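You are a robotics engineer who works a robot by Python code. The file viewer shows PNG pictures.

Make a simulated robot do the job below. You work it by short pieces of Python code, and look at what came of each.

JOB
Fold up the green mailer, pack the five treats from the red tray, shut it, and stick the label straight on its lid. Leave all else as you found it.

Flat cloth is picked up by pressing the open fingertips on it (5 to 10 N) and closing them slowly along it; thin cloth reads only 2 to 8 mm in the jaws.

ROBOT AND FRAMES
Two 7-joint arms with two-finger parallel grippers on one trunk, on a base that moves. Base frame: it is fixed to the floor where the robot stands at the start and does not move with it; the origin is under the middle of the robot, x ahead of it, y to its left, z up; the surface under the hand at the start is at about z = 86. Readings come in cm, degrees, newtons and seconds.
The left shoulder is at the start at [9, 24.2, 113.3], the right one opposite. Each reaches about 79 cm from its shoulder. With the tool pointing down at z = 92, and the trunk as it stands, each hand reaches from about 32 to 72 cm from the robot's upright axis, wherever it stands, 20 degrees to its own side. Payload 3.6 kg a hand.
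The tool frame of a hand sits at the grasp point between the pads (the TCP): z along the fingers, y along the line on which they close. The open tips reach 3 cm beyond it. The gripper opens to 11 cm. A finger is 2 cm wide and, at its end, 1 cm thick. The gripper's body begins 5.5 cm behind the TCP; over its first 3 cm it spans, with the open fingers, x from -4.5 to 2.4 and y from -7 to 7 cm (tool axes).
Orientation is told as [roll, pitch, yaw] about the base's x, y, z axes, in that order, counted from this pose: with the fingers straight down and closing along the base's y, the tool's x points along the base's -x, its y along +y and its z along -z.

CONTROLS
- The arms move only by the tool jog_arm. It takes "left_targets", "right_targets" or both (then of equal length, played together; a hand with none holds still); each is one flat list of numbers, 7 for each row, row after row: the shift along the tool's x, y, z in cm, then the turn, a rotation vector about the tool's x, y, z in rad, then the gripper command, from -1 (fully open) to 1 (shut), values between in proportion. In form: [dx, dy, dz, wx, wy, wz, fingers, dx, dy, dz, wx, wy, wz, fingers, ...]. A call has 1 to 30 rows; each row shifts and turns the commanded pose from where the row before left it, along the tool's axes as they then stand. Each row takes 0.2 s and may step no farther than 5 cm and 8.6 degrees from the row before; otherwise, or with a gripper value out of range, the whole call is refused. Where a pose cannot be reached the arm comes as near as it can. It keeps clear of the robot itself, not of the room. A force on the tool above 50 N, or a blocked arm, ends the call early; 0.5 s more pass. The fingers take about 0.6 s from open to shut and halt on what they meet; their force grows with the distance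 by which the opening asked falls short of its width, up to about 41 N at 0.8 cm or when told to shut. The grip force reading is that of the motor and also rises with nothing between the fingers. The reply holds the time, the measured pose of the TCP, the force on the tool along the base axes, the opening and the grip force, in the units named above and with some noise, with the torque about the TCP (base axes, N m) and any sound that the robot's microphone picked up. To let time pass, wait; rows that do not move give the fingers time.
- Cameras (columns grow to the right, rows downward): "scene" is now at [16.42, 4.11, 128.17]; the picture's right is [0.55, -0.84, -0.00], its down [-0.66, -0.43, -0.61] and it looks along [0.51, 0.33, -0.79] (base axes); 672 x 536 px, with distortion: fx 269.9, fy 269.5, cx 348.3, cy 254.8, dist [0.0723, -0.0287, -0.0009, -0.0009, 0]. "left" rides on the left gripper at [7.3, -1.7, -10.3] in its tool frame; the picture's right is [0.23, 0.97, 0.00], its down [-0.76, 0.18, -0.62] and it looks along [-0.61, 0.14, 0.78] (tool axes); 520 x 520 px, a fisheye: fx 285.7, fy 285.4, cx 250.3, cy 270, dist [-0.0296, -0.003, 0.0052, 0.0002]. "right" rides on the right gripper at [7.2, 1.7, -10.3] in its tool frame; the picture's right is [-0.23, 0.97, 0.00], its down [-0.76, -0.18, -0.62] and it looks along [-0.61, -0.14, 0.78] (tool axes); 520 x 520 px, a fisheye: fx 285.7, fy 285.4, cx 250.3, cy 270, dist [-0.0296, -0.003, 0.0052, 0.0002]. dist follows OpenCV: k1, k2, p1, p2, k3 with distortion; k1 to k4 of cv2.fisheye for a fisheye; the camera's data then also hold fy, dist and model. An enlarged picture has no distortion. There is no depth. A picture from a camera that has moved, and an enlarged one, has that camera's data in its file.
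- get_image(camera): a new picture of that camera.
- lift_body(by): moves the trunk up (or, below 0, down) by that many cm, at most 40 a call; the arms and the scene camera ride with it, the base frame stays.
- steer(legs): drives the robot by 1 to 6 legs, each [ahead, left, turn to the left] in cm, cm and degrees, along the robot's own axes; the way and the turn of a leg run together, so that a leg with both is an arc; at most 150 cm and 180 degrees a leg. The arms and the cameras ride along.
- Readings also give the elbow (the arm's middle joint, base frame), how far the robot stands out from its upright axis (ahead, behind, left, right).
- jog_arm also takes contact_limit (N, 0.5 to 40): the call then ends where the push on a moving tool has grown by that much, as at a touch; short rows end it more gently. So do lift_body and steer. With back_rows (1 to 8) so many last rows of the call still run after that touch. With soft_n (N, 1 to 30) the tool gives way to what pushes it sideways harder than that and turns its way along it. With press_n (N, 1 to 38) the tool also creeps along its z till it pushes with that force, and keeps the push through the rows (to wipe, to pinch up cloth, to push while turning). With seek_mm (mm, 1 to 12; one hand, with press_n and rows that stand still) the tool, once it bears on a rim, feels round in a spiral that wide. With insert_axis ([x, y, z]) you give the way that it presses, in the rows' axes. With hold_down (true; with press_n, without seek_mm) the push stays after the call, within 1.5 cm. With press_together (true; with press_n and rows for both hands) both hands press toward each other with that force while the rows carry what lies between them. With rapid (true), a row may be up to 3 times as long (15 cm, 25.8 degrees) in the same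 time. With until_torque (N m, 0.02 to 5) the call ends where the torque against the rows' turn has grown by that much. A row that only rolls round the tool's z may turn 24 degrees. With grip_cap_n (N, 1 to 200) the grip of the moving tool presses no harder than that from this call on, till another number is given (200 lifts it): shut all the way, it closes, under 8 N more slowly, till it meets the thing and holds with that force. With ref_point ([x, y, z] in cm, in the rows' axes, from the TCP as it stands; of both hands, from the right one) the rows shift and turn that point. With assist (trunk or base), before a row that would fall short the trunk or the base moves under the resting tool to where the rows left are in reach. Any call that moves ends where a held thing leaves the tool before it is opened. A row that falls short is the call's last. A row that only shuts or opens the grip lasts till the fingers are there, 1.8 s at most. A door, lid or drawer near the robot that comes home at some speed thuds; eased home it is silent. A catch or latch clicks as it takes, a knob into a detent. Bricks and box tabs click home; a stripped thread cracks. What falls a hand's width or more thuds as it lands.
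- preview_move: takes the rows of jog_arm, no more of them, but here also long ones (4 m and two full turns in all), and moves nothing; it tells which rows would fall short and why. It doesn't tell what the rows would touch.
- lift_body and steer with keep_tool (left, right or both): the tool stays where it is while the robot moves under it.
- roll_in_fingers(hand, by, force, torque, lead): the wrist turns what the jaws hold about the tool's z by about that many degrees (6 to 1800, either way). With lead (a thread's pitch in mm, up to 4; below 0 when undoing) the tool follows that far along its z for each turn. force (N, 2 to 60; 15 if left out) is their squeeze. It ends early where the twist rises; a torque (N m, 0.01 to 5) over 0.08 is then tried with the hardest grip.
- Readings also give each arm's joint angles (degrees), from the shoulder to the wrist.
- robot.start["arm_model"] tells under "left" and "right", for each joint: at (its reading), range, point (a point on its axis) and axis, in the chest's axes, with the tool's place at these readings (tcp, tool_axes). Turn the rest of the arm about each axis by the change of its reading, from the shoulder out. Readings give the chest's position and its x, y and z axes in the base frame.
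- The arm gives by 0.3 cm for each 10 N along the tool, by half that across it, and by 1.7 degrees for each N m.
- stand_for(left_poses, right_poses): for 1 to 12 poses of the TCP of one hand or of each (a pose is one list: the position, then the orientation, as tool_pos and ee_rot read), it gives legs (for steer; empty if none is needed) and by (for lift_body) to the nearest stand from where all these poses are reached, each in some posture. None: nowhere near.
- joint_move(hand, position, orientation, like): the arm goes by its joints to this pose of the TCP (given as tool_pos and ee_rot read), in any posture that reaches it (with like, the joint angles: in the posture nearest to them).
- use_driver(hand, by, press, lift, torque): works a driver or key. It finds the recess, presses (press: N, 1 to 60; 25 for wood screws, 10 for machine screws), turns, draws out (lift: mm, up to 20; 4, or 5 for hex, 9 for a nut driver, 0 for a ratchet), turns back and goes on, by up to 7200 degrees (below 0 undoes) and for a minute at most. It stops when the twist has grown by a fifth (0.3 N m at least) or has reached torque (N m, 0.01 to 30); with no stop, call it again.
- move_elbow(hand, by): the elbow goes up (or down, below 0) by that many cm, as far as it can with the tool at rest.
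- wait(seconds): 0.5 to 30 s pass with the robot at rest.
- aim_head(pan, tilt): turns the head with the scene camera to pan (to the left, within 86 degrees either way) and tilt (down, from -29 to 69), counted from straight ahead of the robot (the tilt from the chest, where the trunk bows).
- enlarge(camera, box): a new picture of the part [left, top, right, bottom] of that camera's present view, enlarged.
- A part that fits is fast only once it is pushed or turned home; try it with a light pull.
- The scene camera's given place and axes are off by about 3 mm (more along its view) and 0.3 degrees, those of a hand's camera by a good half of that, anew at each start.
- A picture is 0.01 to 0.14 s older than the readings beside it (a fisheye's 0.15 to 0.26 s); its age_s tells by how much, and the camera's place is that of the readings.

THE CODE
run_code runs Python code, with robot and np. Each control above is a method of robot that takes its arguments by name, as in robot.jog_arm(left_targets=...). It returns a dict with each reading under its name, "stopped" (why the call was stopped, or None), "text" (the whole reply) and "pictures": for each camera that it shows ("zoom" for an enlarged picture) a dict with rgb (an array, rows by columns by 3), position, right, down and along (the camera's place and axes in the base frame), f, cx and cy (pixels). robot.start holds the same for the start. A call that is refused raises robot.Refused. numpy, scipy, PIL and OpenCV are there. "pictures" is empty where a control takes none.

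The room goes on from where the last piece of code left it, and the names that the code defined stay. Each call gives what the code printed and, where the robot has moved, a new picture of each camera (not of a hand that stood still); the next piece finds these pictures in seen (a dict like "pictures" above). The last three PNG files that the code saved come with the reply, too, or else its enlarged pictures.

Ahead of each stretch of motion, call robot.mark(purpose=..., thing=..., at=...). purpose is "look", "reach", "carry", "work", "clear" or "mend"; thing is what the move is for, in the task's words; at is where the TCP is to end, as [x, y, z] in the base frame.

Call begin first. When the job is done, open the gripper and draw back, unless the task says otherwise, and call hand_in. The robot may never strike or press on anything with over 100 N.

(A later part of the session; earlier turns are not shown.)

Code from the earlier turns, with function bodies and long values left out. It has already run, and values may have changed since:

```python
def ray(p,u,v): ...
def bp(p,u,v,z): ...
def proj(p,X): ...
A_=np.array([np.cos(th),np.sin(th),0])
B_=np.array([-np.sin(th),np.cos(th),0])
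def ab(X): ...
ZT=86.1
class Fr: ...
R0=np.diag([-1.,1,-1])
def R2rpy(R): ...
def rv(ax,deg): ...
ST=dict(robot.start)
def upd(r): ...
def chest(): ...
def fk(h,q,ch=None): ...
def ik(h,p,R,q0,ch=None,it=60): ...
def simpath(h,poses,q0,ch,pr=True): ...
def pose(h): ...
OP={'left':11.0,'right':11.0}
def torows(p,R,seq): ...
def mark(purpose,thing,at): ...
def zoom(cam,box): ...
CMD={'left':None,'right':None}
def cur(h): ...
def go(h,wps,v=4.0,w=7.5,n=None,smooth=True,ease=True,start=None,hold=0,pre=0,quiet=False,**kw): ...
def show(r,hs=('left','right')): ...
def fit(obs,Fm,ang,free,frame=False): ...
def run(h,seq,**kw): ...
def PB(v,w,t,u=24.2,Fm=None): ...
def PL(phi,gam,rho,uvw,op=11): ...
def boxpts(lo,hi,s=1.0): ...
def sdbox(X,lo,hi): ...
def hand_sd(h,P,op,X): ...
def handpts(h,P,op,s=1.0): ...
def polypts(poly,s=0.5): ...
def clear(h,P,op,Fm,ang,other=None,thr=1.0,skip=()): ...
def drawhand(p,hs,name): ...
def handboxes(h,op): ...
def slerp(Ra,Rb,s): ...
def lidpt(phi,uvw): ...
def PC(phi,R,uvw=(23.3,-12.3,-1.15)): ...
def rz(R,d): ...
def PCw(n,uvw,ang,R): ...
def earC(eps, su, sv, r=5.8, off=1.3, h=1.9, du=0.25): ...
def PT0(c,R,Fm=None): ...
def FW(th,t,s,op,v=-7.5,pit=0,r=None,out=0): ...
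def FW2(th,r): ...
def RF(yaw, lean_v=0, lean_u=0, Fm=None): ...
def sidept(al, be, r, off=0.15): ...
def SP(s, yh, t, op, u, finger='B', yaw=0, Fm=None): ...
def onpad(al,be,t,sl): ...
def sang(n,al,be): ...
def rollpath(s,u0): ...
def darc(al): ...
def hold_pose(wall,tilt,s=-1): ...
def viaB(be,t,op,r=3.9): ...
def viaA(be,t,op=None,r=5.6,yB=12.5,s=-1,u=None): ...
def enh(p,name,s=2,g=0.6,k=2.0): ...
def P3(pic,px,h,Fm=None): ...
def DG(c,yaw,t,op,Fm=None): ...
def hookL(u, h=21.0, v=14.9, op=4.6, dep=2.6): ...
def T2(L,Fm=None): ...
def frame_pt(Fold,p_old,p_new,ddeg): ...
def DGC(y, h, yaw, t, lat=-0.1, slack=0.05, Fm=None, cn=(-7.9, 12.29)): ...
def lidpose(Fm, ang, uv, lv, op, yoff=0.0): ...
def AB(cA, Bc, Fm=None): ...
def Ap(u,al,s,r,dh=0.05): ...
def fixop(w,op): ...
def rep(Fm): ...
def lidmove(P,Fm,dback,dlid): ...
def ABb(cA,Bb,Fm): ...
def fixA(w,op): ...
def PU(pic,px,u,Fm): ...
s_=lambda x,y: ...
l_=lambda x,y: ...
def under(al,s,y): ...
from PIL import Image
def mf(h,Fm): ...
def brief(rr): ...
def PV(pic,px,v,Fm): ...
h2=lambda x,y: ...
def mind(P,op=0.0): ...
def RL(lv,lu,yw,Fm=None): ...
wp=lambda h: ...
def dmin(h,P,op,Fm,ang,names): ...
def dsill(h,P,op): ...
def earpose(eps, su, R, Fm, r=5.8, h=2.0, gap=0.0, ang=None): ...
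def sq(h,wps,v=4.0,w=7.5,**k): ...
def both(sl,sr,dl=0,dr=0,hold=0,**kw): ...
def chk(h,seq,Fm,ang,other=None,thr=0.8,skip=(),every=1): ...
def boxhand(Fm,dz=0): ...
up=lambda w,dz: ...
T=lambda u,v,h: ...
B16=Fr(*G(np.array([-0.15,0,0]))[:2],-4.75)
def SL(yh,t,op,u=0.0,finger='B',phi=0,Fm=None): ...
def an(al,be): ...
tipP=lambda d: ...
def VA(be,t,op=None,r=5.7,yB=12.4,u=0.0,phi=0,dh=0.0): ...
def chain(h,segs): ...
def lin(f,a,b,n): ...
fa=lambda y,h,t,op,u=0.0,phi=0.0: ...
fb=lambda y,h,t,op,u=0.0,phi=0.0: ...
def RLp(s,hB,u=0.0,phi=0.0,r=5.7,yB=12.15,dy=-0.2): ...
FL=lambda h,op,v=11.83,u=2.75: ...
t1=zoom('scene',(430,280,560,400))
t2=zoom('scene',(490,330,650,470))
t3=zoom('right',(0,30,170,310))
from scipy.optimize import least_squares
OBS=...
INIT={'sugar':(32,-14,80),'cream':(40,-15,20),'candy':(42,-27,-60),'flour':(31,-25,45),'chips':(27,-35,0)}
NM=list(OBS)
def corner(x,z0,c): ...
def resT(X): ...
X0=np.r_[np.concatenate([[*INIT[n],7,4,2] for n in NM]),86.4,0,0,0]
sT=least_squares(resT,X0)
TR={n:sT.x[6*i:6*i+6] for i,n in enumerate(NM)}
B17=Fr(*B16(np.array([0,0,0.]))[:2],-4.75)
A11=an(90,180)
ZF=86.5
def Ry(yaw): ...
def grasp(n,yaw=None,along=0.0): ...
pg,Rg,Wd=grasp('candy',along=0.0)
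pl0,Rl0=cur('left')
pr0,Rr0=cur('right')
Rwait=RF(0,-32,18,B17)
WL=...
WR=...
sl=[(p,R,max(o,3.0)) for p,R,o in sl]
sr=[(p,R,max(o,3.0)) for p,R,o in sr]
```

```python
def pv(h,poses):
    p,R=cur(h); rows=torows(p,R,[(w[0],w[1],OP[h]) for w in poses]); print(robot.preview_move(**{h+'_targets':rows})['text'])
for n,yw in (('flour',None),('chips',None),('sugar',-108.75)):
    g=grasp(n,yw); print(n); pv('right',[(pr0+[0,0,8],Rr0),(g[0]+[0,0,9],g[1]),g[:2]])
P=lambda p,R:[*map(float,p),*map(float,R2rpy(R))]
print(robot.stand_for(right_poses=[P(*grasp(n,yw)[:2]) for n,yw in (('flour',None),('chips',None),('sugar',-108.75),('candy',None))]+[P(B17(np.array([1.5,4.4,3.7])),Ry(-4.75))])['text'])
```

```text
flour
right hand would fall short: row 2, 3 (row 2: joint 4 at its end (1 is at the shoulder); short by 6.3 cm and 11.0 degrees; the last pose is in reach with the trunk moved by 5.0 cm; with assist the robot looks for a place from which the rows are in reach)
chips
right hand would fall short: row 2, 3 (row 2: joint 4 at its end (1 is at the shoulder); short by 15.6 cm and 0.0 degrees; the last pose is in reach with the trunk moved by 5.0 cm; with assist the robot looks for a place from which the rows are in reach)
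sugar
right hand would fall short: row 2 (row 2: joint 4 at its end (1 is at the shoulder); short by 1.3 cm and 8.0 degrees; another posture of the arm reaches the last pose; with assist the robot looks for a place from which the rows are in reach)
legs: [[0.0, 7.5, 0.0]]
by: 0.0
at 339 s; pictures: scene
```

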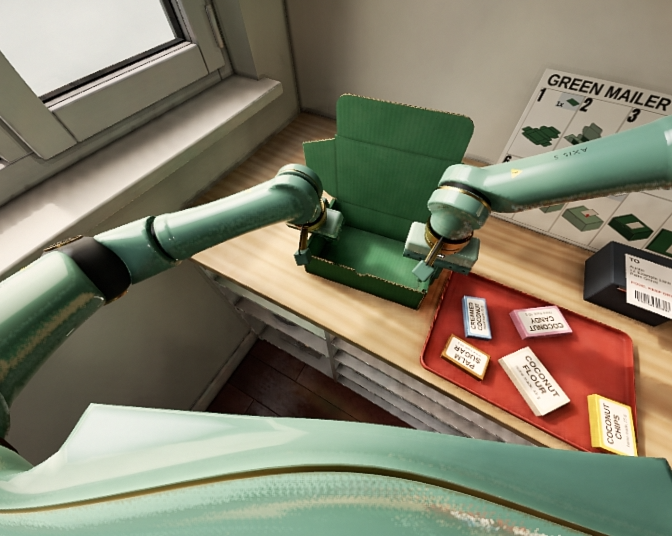

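```python
def chest_turn(d,dz=0):
    cp,cR=chest(); o=np.r_[ST['robot x, y, heading'][:2],0]; Rz=rv([0,0,1],d); return o+Rz@(cp-o)+[0,0,dz],Rz@cR
ql=simpath('left',[w[:2] for w in WL],ST['left_joint angles'],chest(),pr=False)[-1]
for Pw in (WL[-1][:2],(B17(np.array([1.0,19.5,19.0])),RF(0,-25,8,B17))):
    q=simpath('left',[w[:2] for w in WL[:3]]+[Pw],ST['left_joint angles'],chest(),pr=False)[-1]
    for d in (0,-6,-12,-18):
        q,e,pts=ik('left',*Pw,q,chest_turn(d)); print(d,round(e,1),np.round(q),np.round(ab(pts[3])),np.round(ab(pts[5])))
    print(clear('left',Pw,3,B17,A11,thr=3))
ch=chest_turn(-18)
qr=simpath('right',[w[:2] for w in WR[:3]],ST['right_joint angles'],chest(),pr=False)[-1]
for n,yw in (('candy',None),('flour',None),('chips',None),('cream',None),('sugar',-108.75)):
    g=grasp(n,yw); print(n); simpath('right',[(g[0]+[0,0,9],g[1]),g[:2]],qr,ch)
print('box'); simpath('right',[(B17(np.array([1.5,4.4,13.5])),Ry(-4.75)),(B17(np.array([1.5,4.4,3.7])),Ry(-4.75))],qr,ch);
```

```text
0 0.0 [ 60.  47. -46.  99. 119. -96.  50.] [  6.  52. 110.] [ 33.  47. 118.]
-6 0.0 [ 54.  57. -41. 106. 120. -91.  50.] [  6.  53. 111.] [ 33.  47. 118.]
-12 0.0 [ 46.  68. -36. 111. 121. -84.  47.] [  6.  55. 114.] [ 33.  47. 118.]
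-18 0.0 [ 35.  83. -31. 116. 124. -70.  40.] [  6.  56. 119.] [ 33.  47. 118.]
[]
0 0.0 [  73.   38.  -54.   89.  125. -111.   64.] [ 12.  50. 113.] [ 39.  44. 122.]
-6 0.0 [  69.   49.  -51.   96.  126. -108.   65.] [ 12.  52. 114.] [ 39.  44. 122.]
-12 0.0 [  65.   59.  -48.  102.  127. -105.   66.] [ 12.  53. 114.] [ 39.  44. 122.]
-18 0.0 [ 58.  71. -44. 108. 128. -98.  63.] [ 12.  54. 116.] [ 39.  44. 122.]
[]
candy
right err 0.0 max 0.0 [ 116.   42. -123.  112. -106.   79.  -78.] elbow [ 34. -41. 129.] wrist [ 46. -17. 118.]
right err 0.0 max 0.0 [ 104.   39. -126.  107. -112.   69.  -72.] elbow [ 35. -39. 124.] wrist [ 46. -17. 109.]
flour
right err 0.0 max 0.0 [ 126.   43. -134.  136. -110.   70. -158.] elbow [ 32. -42. 132.] wrist [ 35. -17. 118.]
right err 0.0 max 0.0 [ 112.   39. -138.  130. -125.   63. -149.] elbow [ 35. -39. 127.] wrist [ 35. -17. 109.]
chips
right err 0.0 max 0.0 [ 137.   72. -146.  140. -120.   84. -142.] elbow [ 21. -52. 128.] wrist [ 33. -28. 118.]
right err 0.0 max 0.0 [ 117.   66. -146.  134. -131.   69. -130.] elbow [ 24. -50. 125.] wrist [ 33. -28. 109.]
cream
right err 0.0 max 0.0 [ 116.   25. -121.  114. -102.   74. -132.] elbow [ 37. -32. 131.] wrist [ 41.  -6. 118.]
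right err 0.0 max 0.0 [ 105.   21. -126.  109. -111.   66. -125.] elbow [ 39. -30. 125.] wrist [ 41.  -6. 109.]
sugar
right err 0.0 max 0.0 [ 109.   28. -111.  130. -116.   85.   -3.] elbow [ 38. -33. 127.] wrist [ 33.  -6. 118.]
right err 0.0 max 0.0 [  98.   25. -119.  124. -128.   78.    2.] elbow [ 38. -32. 121.] wrist [ 33.  -6. 109.]
box
right err 1.1 max 1.1 [  91.  -22.  -90.   49. -128.  104. -145.] elbow [ 35.  -7. 120.] wrist [ 44.  20. 119.]
right err 3.7 max 3.7 [  73.  -22.  -77.   42. -153.  103. -147.] elbow [ 33.  -7. 112.] wrist [ 46.  18. 109.]
at 339 s; pictures: none, as the robot has not moved
```

```python
def chest_at(d,da=0,db=0,dz=0):
    cp,cR=chest_turn(d,dz); return cp+np.array(A_)*da+np.array(B_)*db,cR
print(A_,B_)
PR=[]
for n,yw in (('flour',None),('chips',None),('sugar',-108.75)):
    g=grasp(n,yw); PR.append((n,[(g[0]+[0,0,9],g[1]),g[:2]]))
PR.append(('box',[(B17(np.array([1.0,4.0,13.5])),Ry(-4.75)),(B17(np.array([1.0,4.0,3.7])),Ry(-4.75))]))
def ev(ch):
    out=[]
    for n,ps in PR:
        q=np.array(qr); P0,R0_,_,_=fk('right',q,ch); em=0; m4=0; m2=99
        for p1,R1 in ps:
            for t in np.linspace(0,1,7)[1:]: q,e,pts=ik('right',P0+(p1-P0)*t,slerp(R0_,R1,t),q,ch,it=25)
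            P0,R0_=p1,R1; em=max(em,e); m4=max(m4,q[3]); m2=min(m2,q[1])
        out.append('%s e%.1f q4 %d q2 %d'%(n,em,m4,m2))
    return out
for d,da,db in ((-10,0,0),(-12,0,0),(-6,-4,0),(0,-6,0),(-8,-2,3),(-12,0,4),(0,-4,4)):
    print(d,da,db,ev(chest_at(d,da,db)))
```

```text
[ 0.98 -0.22  0.  ] [0.22 0.98 0.  ]
-10 0 0 ['flour e0.2 q4 143 q2 49', 'chips e1.2 q4 143 q2 86', 'sugar e0.0 q4 137 q2 33', 'box e0.0 q4 60 q2 -16']
-12 0 0 ['flour e0.0 q4 141 q2 46', 'chips e0.7 q4 143 q2 81', 'sugar e0.0 q4 135 q2 31', 'box e0.0 q4 56 q2 -20']
-6 -4 0 ['flour e0.0 q4 139 q2 55', 'chips e0.0 q4 141 q2 91', 'sugar e0.0 q4 134 q2 40', 'box e0.0 q4 56 q2 -12']
0 -6 0 ['flour e0.0 q4 139 q2 67', 'chips e0.0 q4 140 q2 99', 'sugar e0.0 q4 136 q2 49', 'box e0.0 q4 62 q2 -2']
-8 -2 3 ['flour e0.0 q4 142 q2 61', 'chips e0.0 q4 141 q2 98', 'sugar e0.0 q4 139 q2 43', 'box e0.0 q4 68 q2 -7']
-12 0 4 ['flour e0.1 q4 143 q2 56', 'chips e0.0 q4 142 q2 93', 'sugar e0.0 q4 140 q2 39', 'box e0.0 q4 70 q2 -11']
0 -4 4 ['flour e2.2 q4 143 q2 80', 'chips e0.0 q4 141 q2 99', 'sugar e0.2 q4 143 q2 56', 'box e0.0 q4 78 q2 5']
at 339 s; pictures: none, as the robot has not moved
```

```python
WL[-1]=(B17(np.array([0.0,20.0,18.0])),RF(0,-28,12,B17),3.0)
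WR=[(pr0+np.array([0,0,0.1]),Rr0,3.0),(pr0+np.array([0,0,3.5]),Rr0,3.0),(pr0+np.array([-0.3,-0.6,7.4]),Rr0,3.2)]
sl=[WL[0]]*2+sq('left',WL,v=3.0)[1:]; sr=[WR[0]]*2+sq('right',WR,v=1.5)[1:]
sl=[(p,R,max(o,3.0)) for p,R,o in sl]; sr=[(p,R,max(o,3.0)) for p,R,o in sr]
mark('clear','mailer',WL[-1][0])
rr=both(sl,sr,grip_cap_n=200)
mark('reach','treats on the red tray',[38.1,-9.4,99.6])
rr=upd(robot.steer(legs=[[-3.0,2.0,-8.0]],keep_tool='left')); show(rr); print(ST['robot x, y, heading'],ST['chest position']); CMD['left']=CMD['right']=None
zs=zoom('scene',(160,70,440,330)); enh(zs,'c.png',2,0.75,1.2);
```

```text
t 341.2 stopped: None
  left [48.36, 27.14, 103.96] [-28.3, -12.2, -4.4] F [-0.1, 0.3, 0.3] T [-0.01, 0.0, 0.01] op 2.98 gf 0.1 
     q [67.6, 42.4, -50.0, 94.0, 122.2, -104.4, 58.4] elb [  9.  51. 112.]
  right [43.11, -5.37, 99.54] [-0.4, 0.0, -5.9] F [-0.5, -0.5, -0.2] T [-0.04, 0.0, -0.01] op 3.17 gf 0.1 
     q [117.0, 30.5, -121.1, 115.0, -103.4, 76.8, -107.6] elb [ 45. -22. 130.]
  * stops so far 2, the hardest at 58 N
   miss left [-0.06  0.13 -0.14] 0.5 deg
   miss right [ 0.12  0.03 -0.14] 0.3 deg
t 342.9 stopped: None
  left [48.44, 27.32, 104.07] [-28.1, -11.9, -4.8] F [0.3, 0.0, 0.0] T [-0.03, 0.02, -0.01] op 2.98 gf 0.2 
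     q [65.5, 49.6, -47.9, 95.4, 121.9, -101.8, 59.1] elb [ 10.  53. 112.]
  right [38.84, -9.57, 99.59] [-0.5, -0.1, -13.9] F [0.4, 0.5, -0.5] T [0.0, -0.01, 0.02] op 3.17 gf 0.0 
     q [117.0, 30.5, -121.1, 115.0, -103.5, 76.8, -107.5] elb [ 38. -27. 131.]
  * stops so far 2, the hardest at 58 N
[-2.93, 1.68, 2.2] [1.18, 1.92, 122.26]
at 343 s; pictures: scene, right, left, c.png
```

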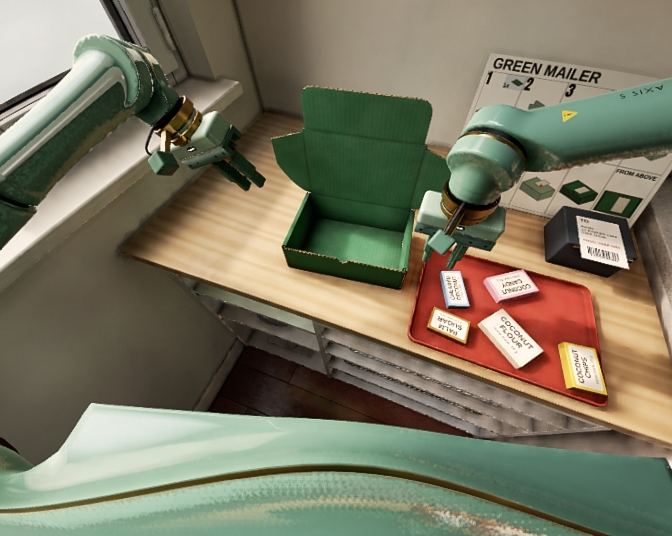

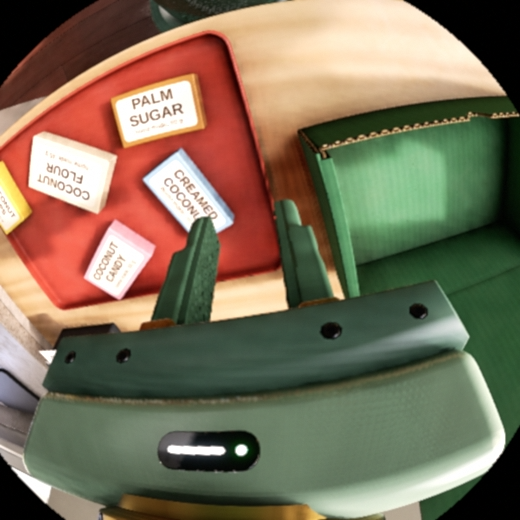

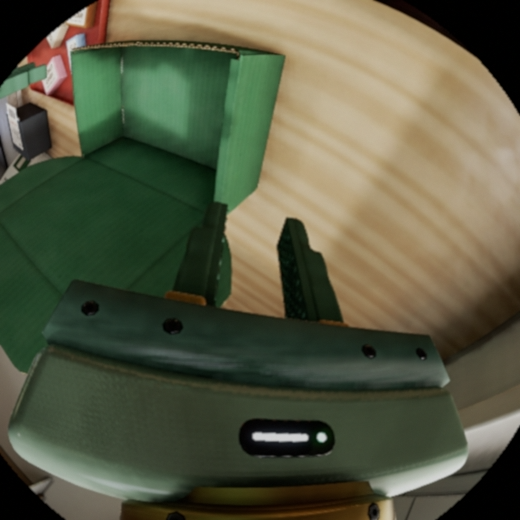

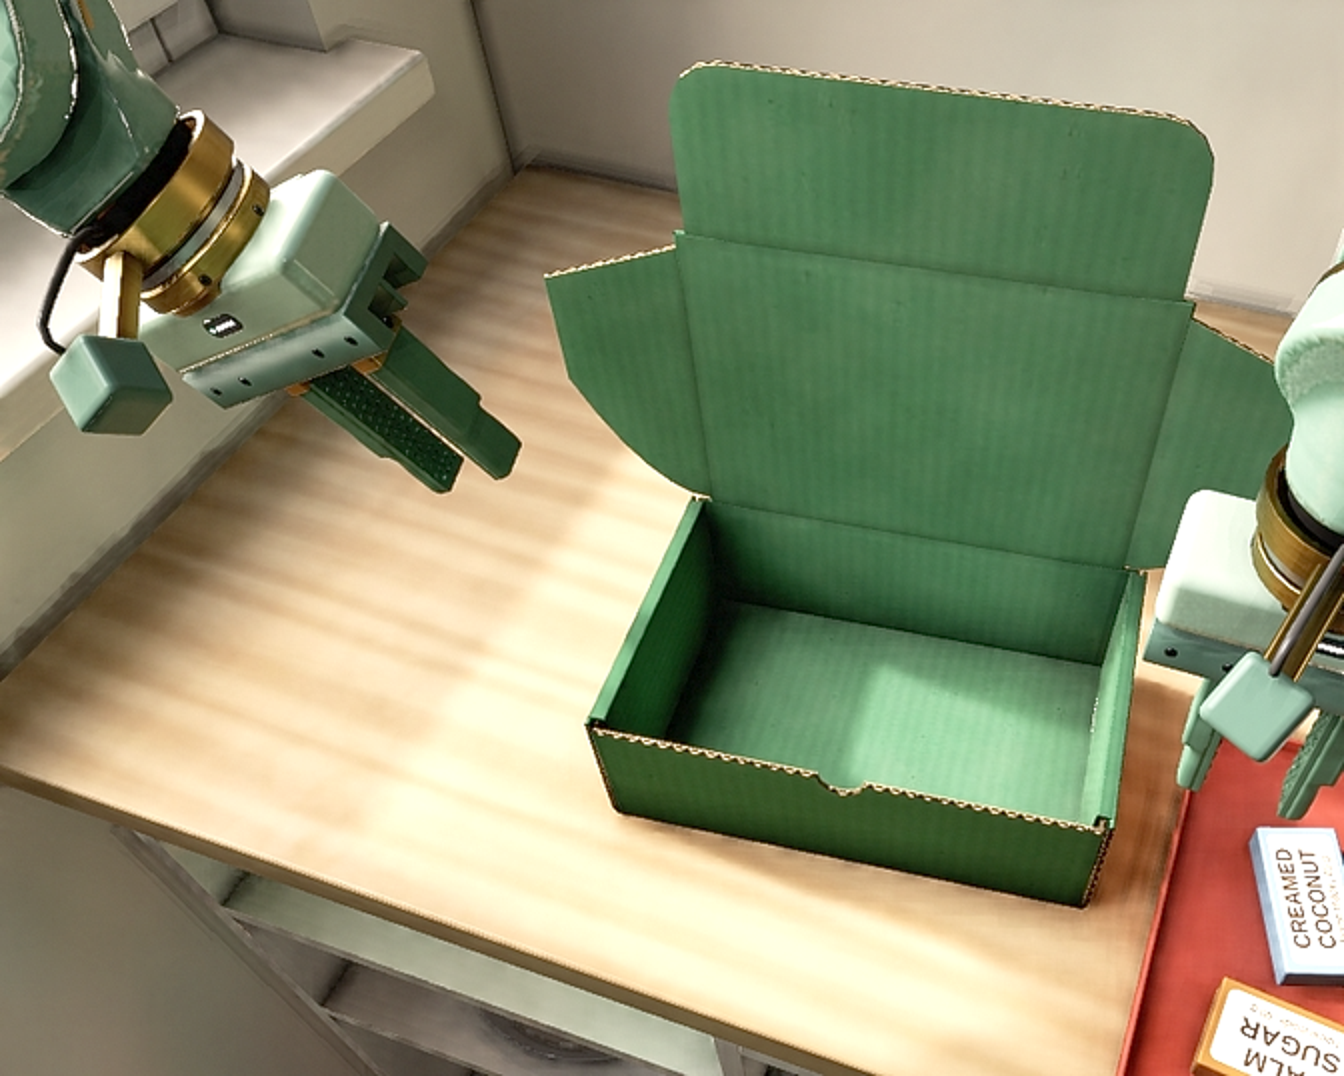

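```python
from PIL import ImageDraw
def ovT(p,name,s=2,names=None,shift=(0,0,0)):
    I=Image.fromarray(p['rgb']); I=I.resize((int(I.width*s),int(I.height*s)),Image.BICUBIC); d=ImageDraw.Draw(I)
    for n in names or NM:
        X=np.array([corner(TR[n],86.55,c) for c in ((1,1,1),(1,-1,1),(-1,-1,1),(-1,1,1),(1,1,1))])+shift; X=np.vstack([np.linspace(a,b,6) for a,b in zip(X,X[1:])])
        d.line([tuple(x) for x in (proj(p,X)+0.5)*s],fill=(0,255,0),width=1)
    I.save(name)
t4=zoom('scene',(400,250,620,420)); ovT(t4,'a.png')
t5=zoom('right',(0,50,250,310)); ovT(t5,'b.png')
t6=zoom('scene',(545,330,620,410)); ovT(t6,'c.png')
obs=[(zs,'front',(-15.6,11.95),h2(592,729)),(zs,'front',(-15.6,-11.95),h2(1107,831)),(zs,'base',(-7.9,12.15),h2(618,809)),(zs,'base',(-7.9,-12.15),h2(1086,904)),
(zs,'lid',(31,11.2),h2(676,231)),(zs,'lid',(31,-11.2),h2(1194,303)),(zs,'back',(15.7,11.95),h2(699,498)),(zs,'back',(15.7,-11.95),h2(1143,570)),(zs,'flapL',(27.9,18.0),h2(544,276)),(zs,'flapL',(22.3,18.0),h2(569,376))]
G,a=fit(obs,B17,A11,['back','lid','front','flapL'],True)
```

```text
fit {'back': np.float64(91.4), 'lid': np.float64(-1.3), 'front': np.float64(86.6), 'flapL': np.float64(-0.8)} [47.35  6.72 86.1 ] -6.12 res [0.04 0.06 0.15 0.1  0.1  0.11 0.05 0.11 0.04 0.08]
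at 343 s; pictures: a.png, b.png, c.png
```

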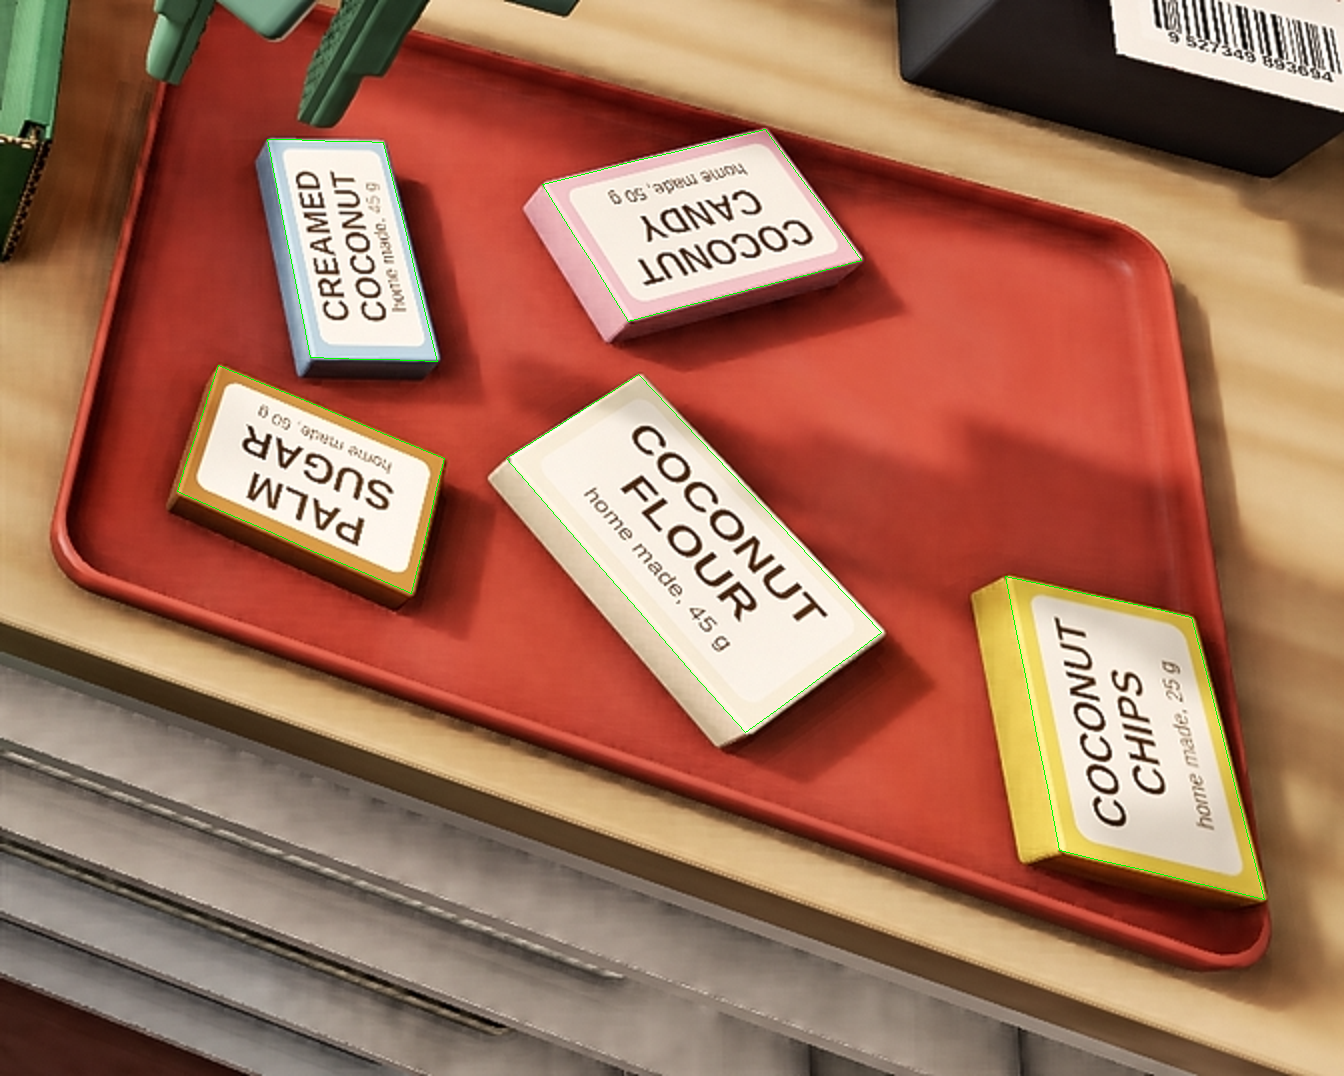

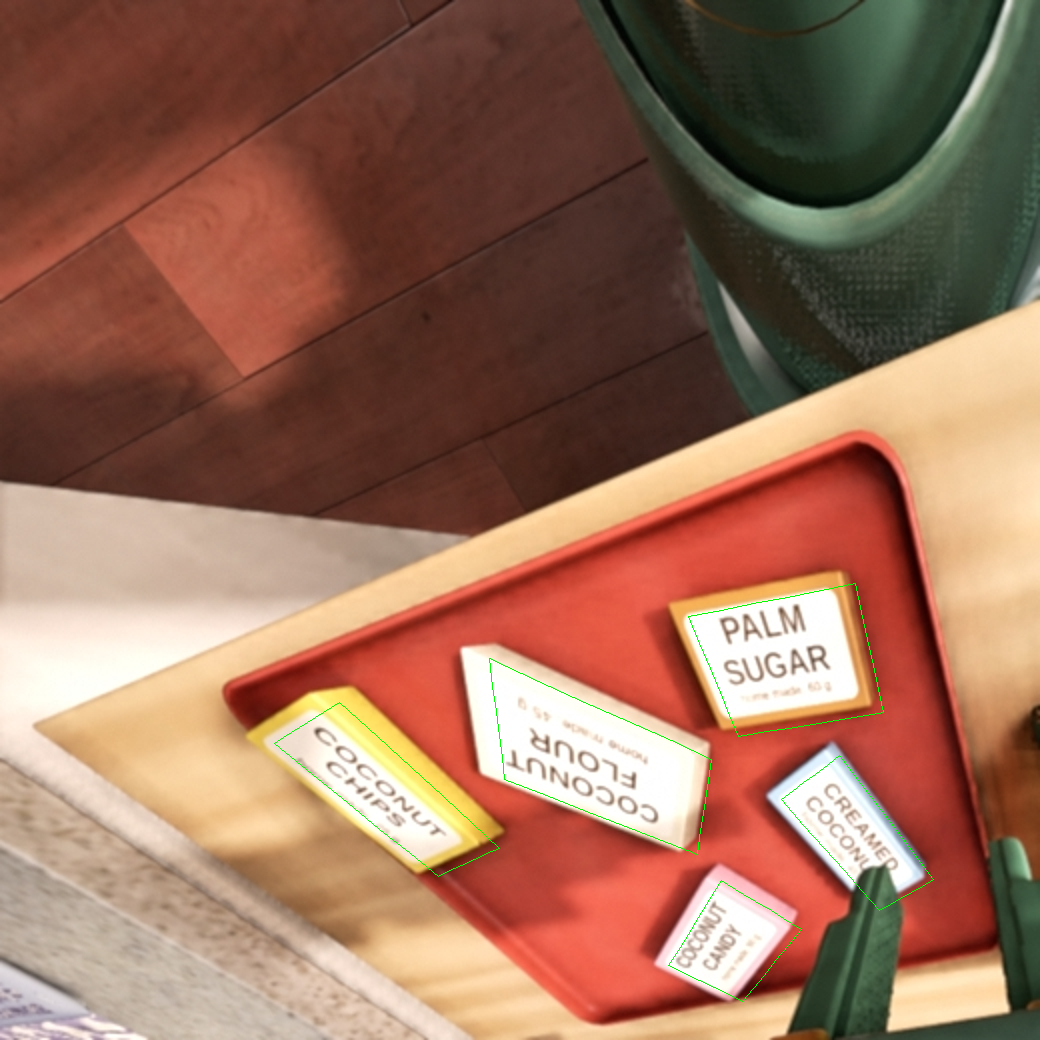

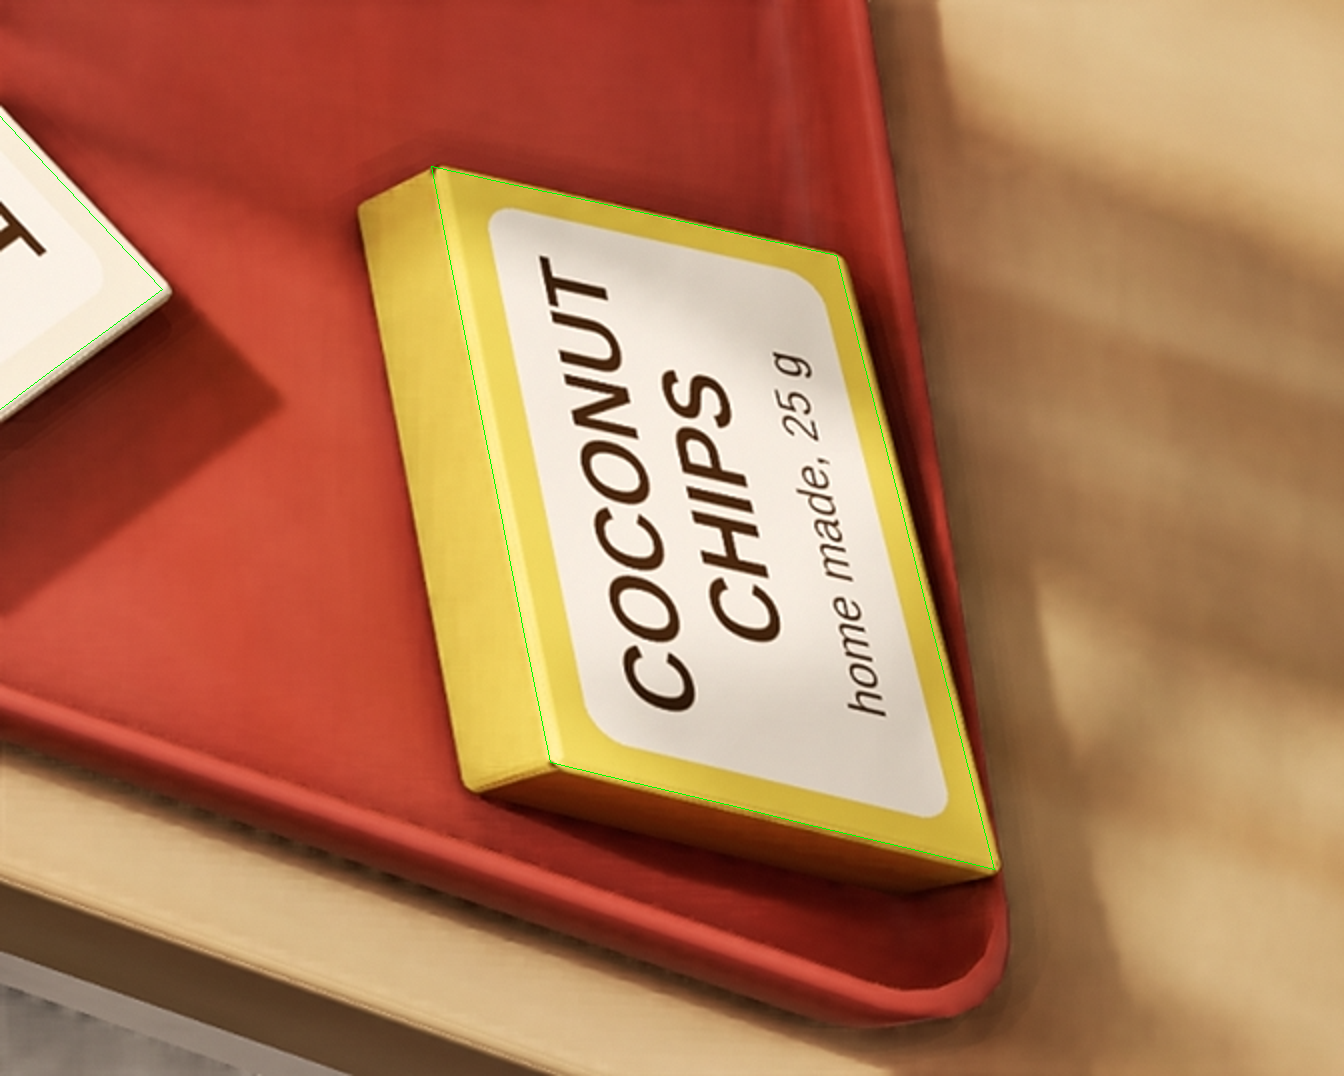

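```python
B18=Fr(*G(np.array([-0.2,-0.12,0]))[:2],G.deg); A11.update(back=91,lid=-1,front=86.6,flapL=0)
BIAS=np.array([0.28,0.22])
def grasp(n,yaw=None,along=0.0,ht=0.35):
    x=TR[n]; yw=x[2] if yaw is None else yaw; d=np.array([np.cos(np.radians(x[2])),np.sin(np.radians(x[2]))])
    return np.r_[x[:2]-BIAS+d*along,ZF+3+ht],Ry(yw),x[4]
pg,Rg,Wd=grasp('candy')
mark('reach','coconut candy',pg)
rr=go('right',[(pg+np.array([-0.3,2.0,6.0]),Ry(-60),Wd+1.5),(pg+np.array([0,0,3.2]),Rg,Wd+1.5)],v=3.5,hold=1)
z=zoom('right',(110,100,400,330)); ovT(z,'a.png',shift=-np.r_[BIAS,0])
```

```text
t 345.3 stopped: None
  right [40.88, -26.74, 93.08] [-0.2, 0.2, -67.9] F [0.8, -0.2, 0.2] T [-0.02, 0.02, -0.01] op 6.54 gf 0.1 
     q [109.2, 56.7, -126.2, 111.2, -113.5, 75.2, -78.0] elb [ 33. -40. 125.]
  * stops so far 2, the hardest at 58 N
   rows 11 miss [-0.09 -0.26  0.03] 0.4 deg
at 345 s; pictures: scene, right, a.png
```

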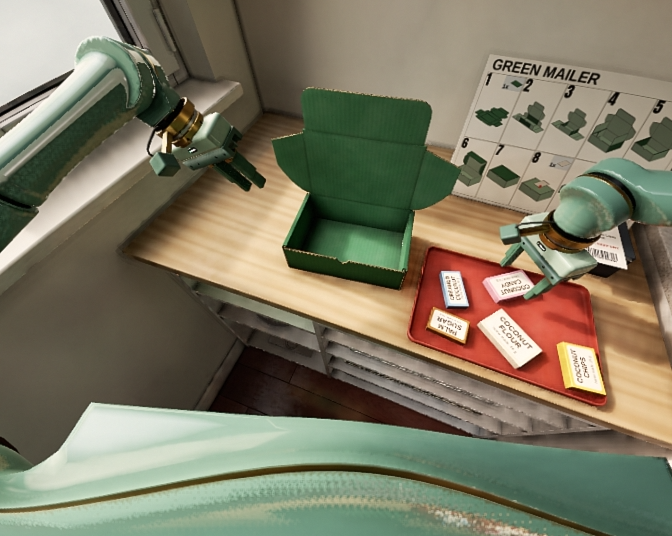

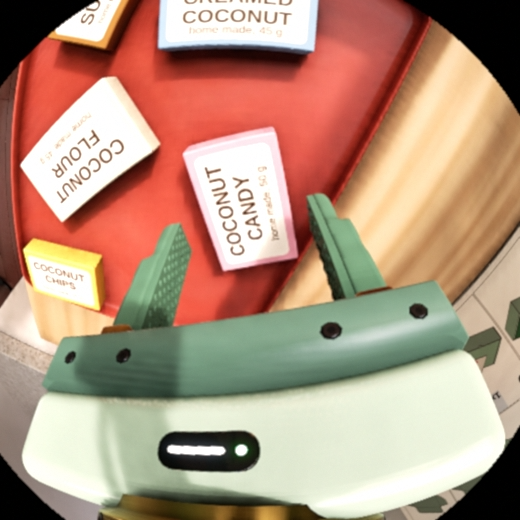

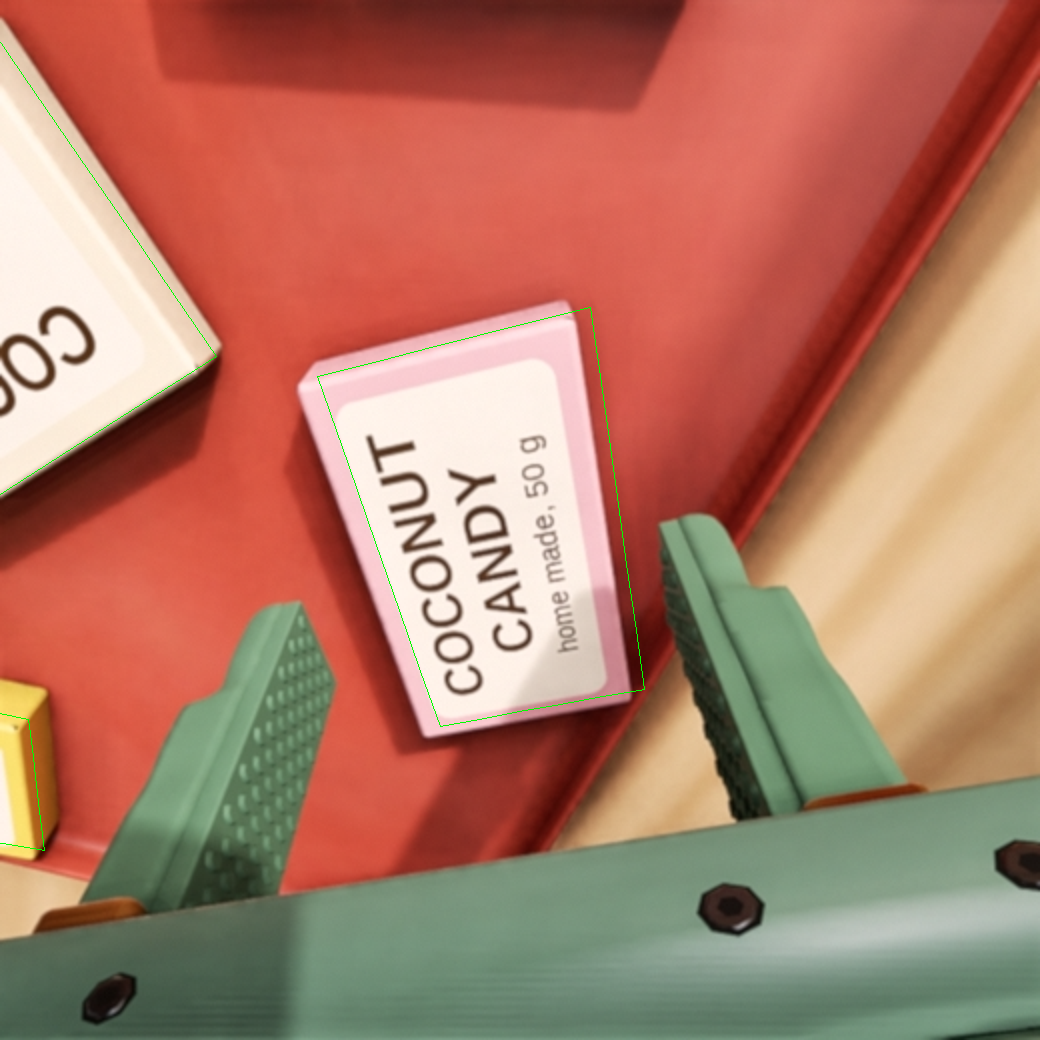

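```python
p,R=pose('right'); o=ST['right_opening']
for off in ((1,-o/2,3),(-1,-o/2,3),(1,o/2,3)): print(off,np.round((proj(z,(p+R@np.array(off))[None])[0]+0.5)*2))
def intool(pic,px,zt,p,R):
    d=R.T@ray(pic,px[0]/2,px[1]/2); c=R.T@(np.array(pic['position'])-p); return np.round(c+d*(zt-c[2])/d[2],2)
print([intool(z,px,3,p,R) for px in ((300,602),(335,685),(660,522))])
zt=p[2]-(86.55+1.57)
print('candy',[intool(z,px,zt,p,R) for px in ((299,386),(574,318),(631,699),(424,737))])
print('rim',[intool(z,px,p[2]-87.3,p,R) for px in ((760,480),(650,645),(560,830))],'foot',[intool(z,px,p[2]-86.55,p,R) for px in ((730,480),(800,360))])
```

```text
(1, -3.27, 3) [316. 599.]
(-1, -3.27, 3) [352. 683.]
(1, 3.27, 3) [660. 524.]
[array([ 0.98, -3.58,  3.  ]), array([-0.99, -3.62,  3.  ]), array([1.02, 3.28, 3.  ])]
candy [array([ 4.25, -2.68,  4.96]), array([4.21, 2.43, 4.96]), array([-4.24,  2.37,  4.96]), array([-4.22, -2.81,  4.96])]
rim [array([0.16, 5.73, 5.78]), array([-3.36,  3.05,  5.78]), array([-9.08, -0.19,  5.78])] foot [array([-0.03,  5.28,  6.53]), array([2.12, 6.75, 6.53])]
at 345 s; pictures: none, as the robot has not moved
```

```python
def pick(name,pg,Rg,op,cap=12):
    mark('reach',name,pg)
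    p,R=cur('right'); s=[(pg+(p-pg)*t,Rg,op) for t in (0.75,0.42,0.16,0.04,0)]+[(pg,Rg,op),(pg,Rg,0.0)]
    return run('right',s,grip_cap_n=cap)
def carry(name,uv,hbot,ht=0.35,yaw=0.0,zt=100.0,lift=4.5,v=3.6,extra=()):
    p,R=cur('right'); Rt=Ry(B18.deg+yaw); pt=B18(np.array([uv[0],uv[1],hbot+ht+3])); top=np.r_[pt[:2],zt]
    edge=B18(np.array([min(uv[0],0.0)-1.0,-17.5,0])); edge[2]=zt
    fr=np.linalg.norm(edge[:2]-p[:2])/(np.linalg.norm(edge[:2]-p[:2])+np.linalg.norm(top[:2]-edge[:2]))
    d=edge-p
    W=[(p+np.array([d[0]*0.03,d[1]*0.03,lift]),slerp(R,Rt,0.05),0.0),(edge,slerp(R,Rt,min(1,fr+0.2)),0.0),(top+[0,0,-0.8],Rt,0.0),(pt+[0,0,3.0],Rt,0.0)]
    s=sq('right',W,v=v,w=7.8); s+=[(pt+[0,0,dz],Rt,0.0) for dz in (1.7,0.8,0.3,0.1,0.1)]
    return s,pt,Rt
def chkT(s,n,Rrel=0.0):
    # clearance of the carried packet and of the hand to the box
    x=TR[n]; pts=np.array([[a*x[3]/2,b*x[4]/2,c] for a in (-1,0,1) for b in (-1,0,1) for c in (3.35,3.35-x[5])])@rv([0,0,1],Rrel).T
    m=9
    for p,R,o in s:
        X=B18.inv(p+pts@R.T)
        for lo,hi in (((-8.4,-12.3,0),(8,-11.3,8.2)),((-8.5,-12,0),(-7.7,12,8)),((7.0,-18,0),(8.2,18,31)),((-8.4,11.3,0),(8,12.3,8.2))): m=min(m,sdbox(X,np.array(lo),np.array(hi)).min())
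    print('packet clearance %.1f'%m,len(s)); chk('right',[(p,R,x[4]) for p,R,o in s],B18,A11,other=(*pose('left'),3.0),thr=0.7,skip=('base',))
rr=pick('coconut candy',pg,Rg,Wd+1.5)
s,pt,Rt=carry('coconut candy',(1.0,-4.0),0.28); chkT(s,'candy')
```

```text
t 347.8 stopped: None
  right [40.96, -26.5, 89.76] [0.0, 0.1, -68.0] F [-0.2, -0.3, 0.1] T [-0.01, 0.03, 0.01] op 5.14 gf 9.8 
     q [104.2, 55.2, -126.1, 109.1, -115.5, 70.9, -75.3] elb [ 34. -39. 123.]
  * left_mean force [0.11, 0.01, 0.04]
  * right_mean force [-0.03, 0.01, 0.14]
  * stops so far 2, the hardest at 58 N
   miss [-0.01 -0.02 -0.09]
packet clearance 1.8 20
  right 0 [ -2.6 -33.5   5.1] ['tray -0.1']
at 348 s; pictures: scene, right
```

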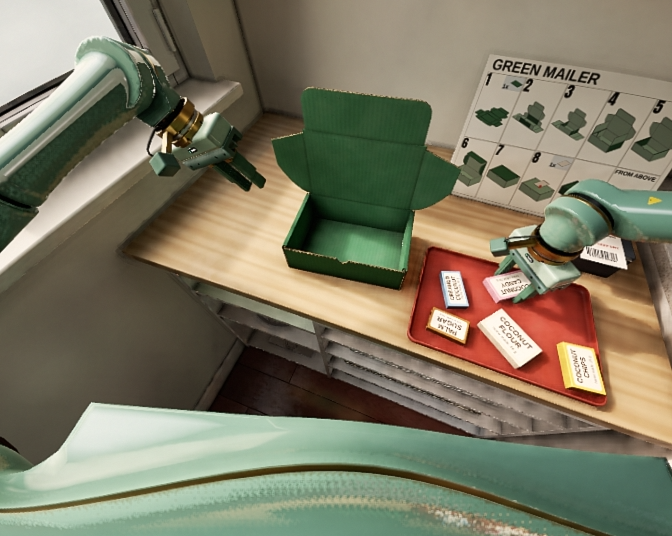

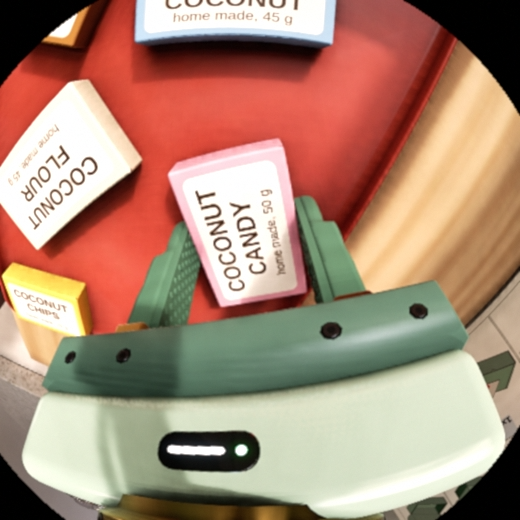

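```python
mark('carry','coconut candy',pt)
rr=run('right',s+[s[-1]])
```

```text
t 352.1 stopped: None
  right [47.61, 2.55, 89.6] [0.1, -0.2, -6.4] F [-0.1, -0.3, -0.5] T [-0.01, 0.03, 0.02] op 5.14 gf 10.4 
     q [96.3, 4.3, -117.1, 72.2, -102.8, 75.6, -126.5] elb [ 39. -12. 121.]
  * left_mean force [0.22, -0.29, 0.19]
  * right_mean force [0.45, -0.16, -0.39]
  * stops so far 2, the hardest at 58 N
   miss [-0.1   0.01 -0.23]
at 352 s; pictures: scene, right
```

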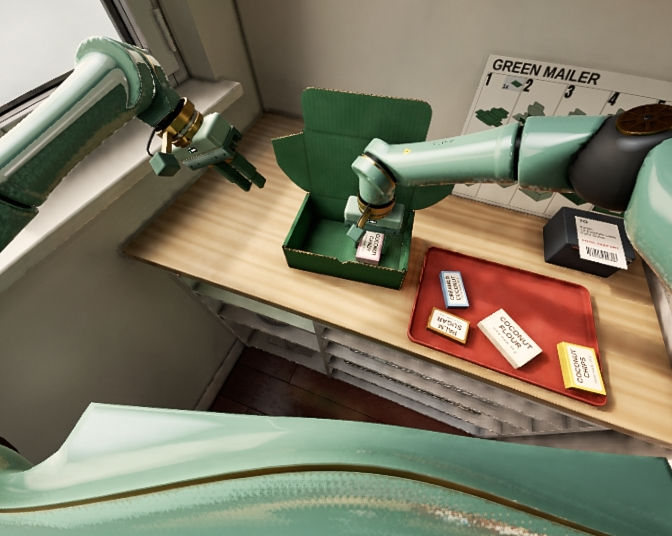

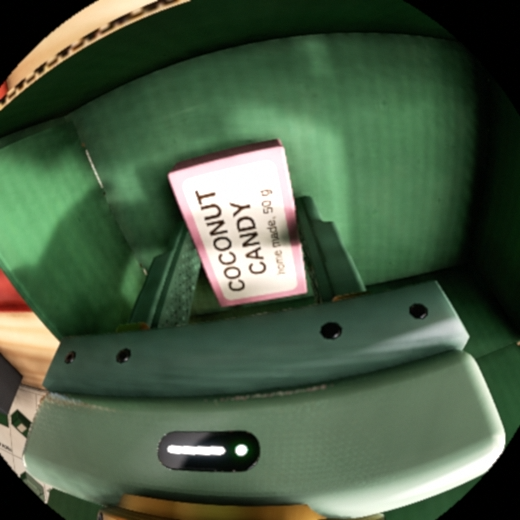

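```python
def leave(name,opr,nxt,pg,Rg,opn,zt=99.6,hpre=3.2,v=3.8):
    p,R=cur('right'); mark('clear',name,np.r_[p[:2],zt])
    edge=B18(np.array([-1.5,-16.5,0])); edge[2]=zt
    OPs=OP['right']; OP['right']=opr
    W=[(np.r_[p[:2],min(p[2]+5,zt-2)],R,opr),(np.r_[p[:2]*0.8+edge[:2]*0.2,zt-0.3],R,opr),(edge,slerp(R,Rg,0.25),opr),(pg+[0,0,hpre+2.5]+0.1*np.r_[(edge-pg)[:2],0],slerp(R,Rg,0.92),opn),(pg+[0,0,hpre],Rg,opn)]
    s=[(p,R,opr)]*2+sq('right',W,v=v,w=7.8); OP['right']=OPs
    chk('right',s,B18,A11,other=(*pose('left'),3.0),thr=0.5,skip=('base',))
    r=run('right',s+[s[-1]]); mark('reach',nxt,pg); return r
pg,Rg,Wd=grasp('flour')
rr=leave('coconut candy',6.4,'coconut flour',pg,Rg,Wd+1.7)
z=zoom('right',(60,100,400,330)); ovT(z,'a.png',shift=-np.r_[BIAS,0])
zc=zoom('right',(20,130,150,270)); ovT(zc,'b.png',shift=-np.r_[BIAS,0])
```

```text
t 356.6 stopped: None
  right [30.15, -24.0, 93.18] [0.1, 0.1, 36.3] F [0.5, -0.3, -0.3] T [-0.03, 0.03, 0.0] op 7.21 gf 0.0 
     q [115.6, 62.3, -135.2, 135.8, -126.1, 75.7, -161.9] elb [ 31. -42. 125.]
  * stops so far 2, the hardest at 58 N
   miss [ 0.02 -0.06  0.13]
at 357 s; pictures: scene, right, a.png, b.png
```

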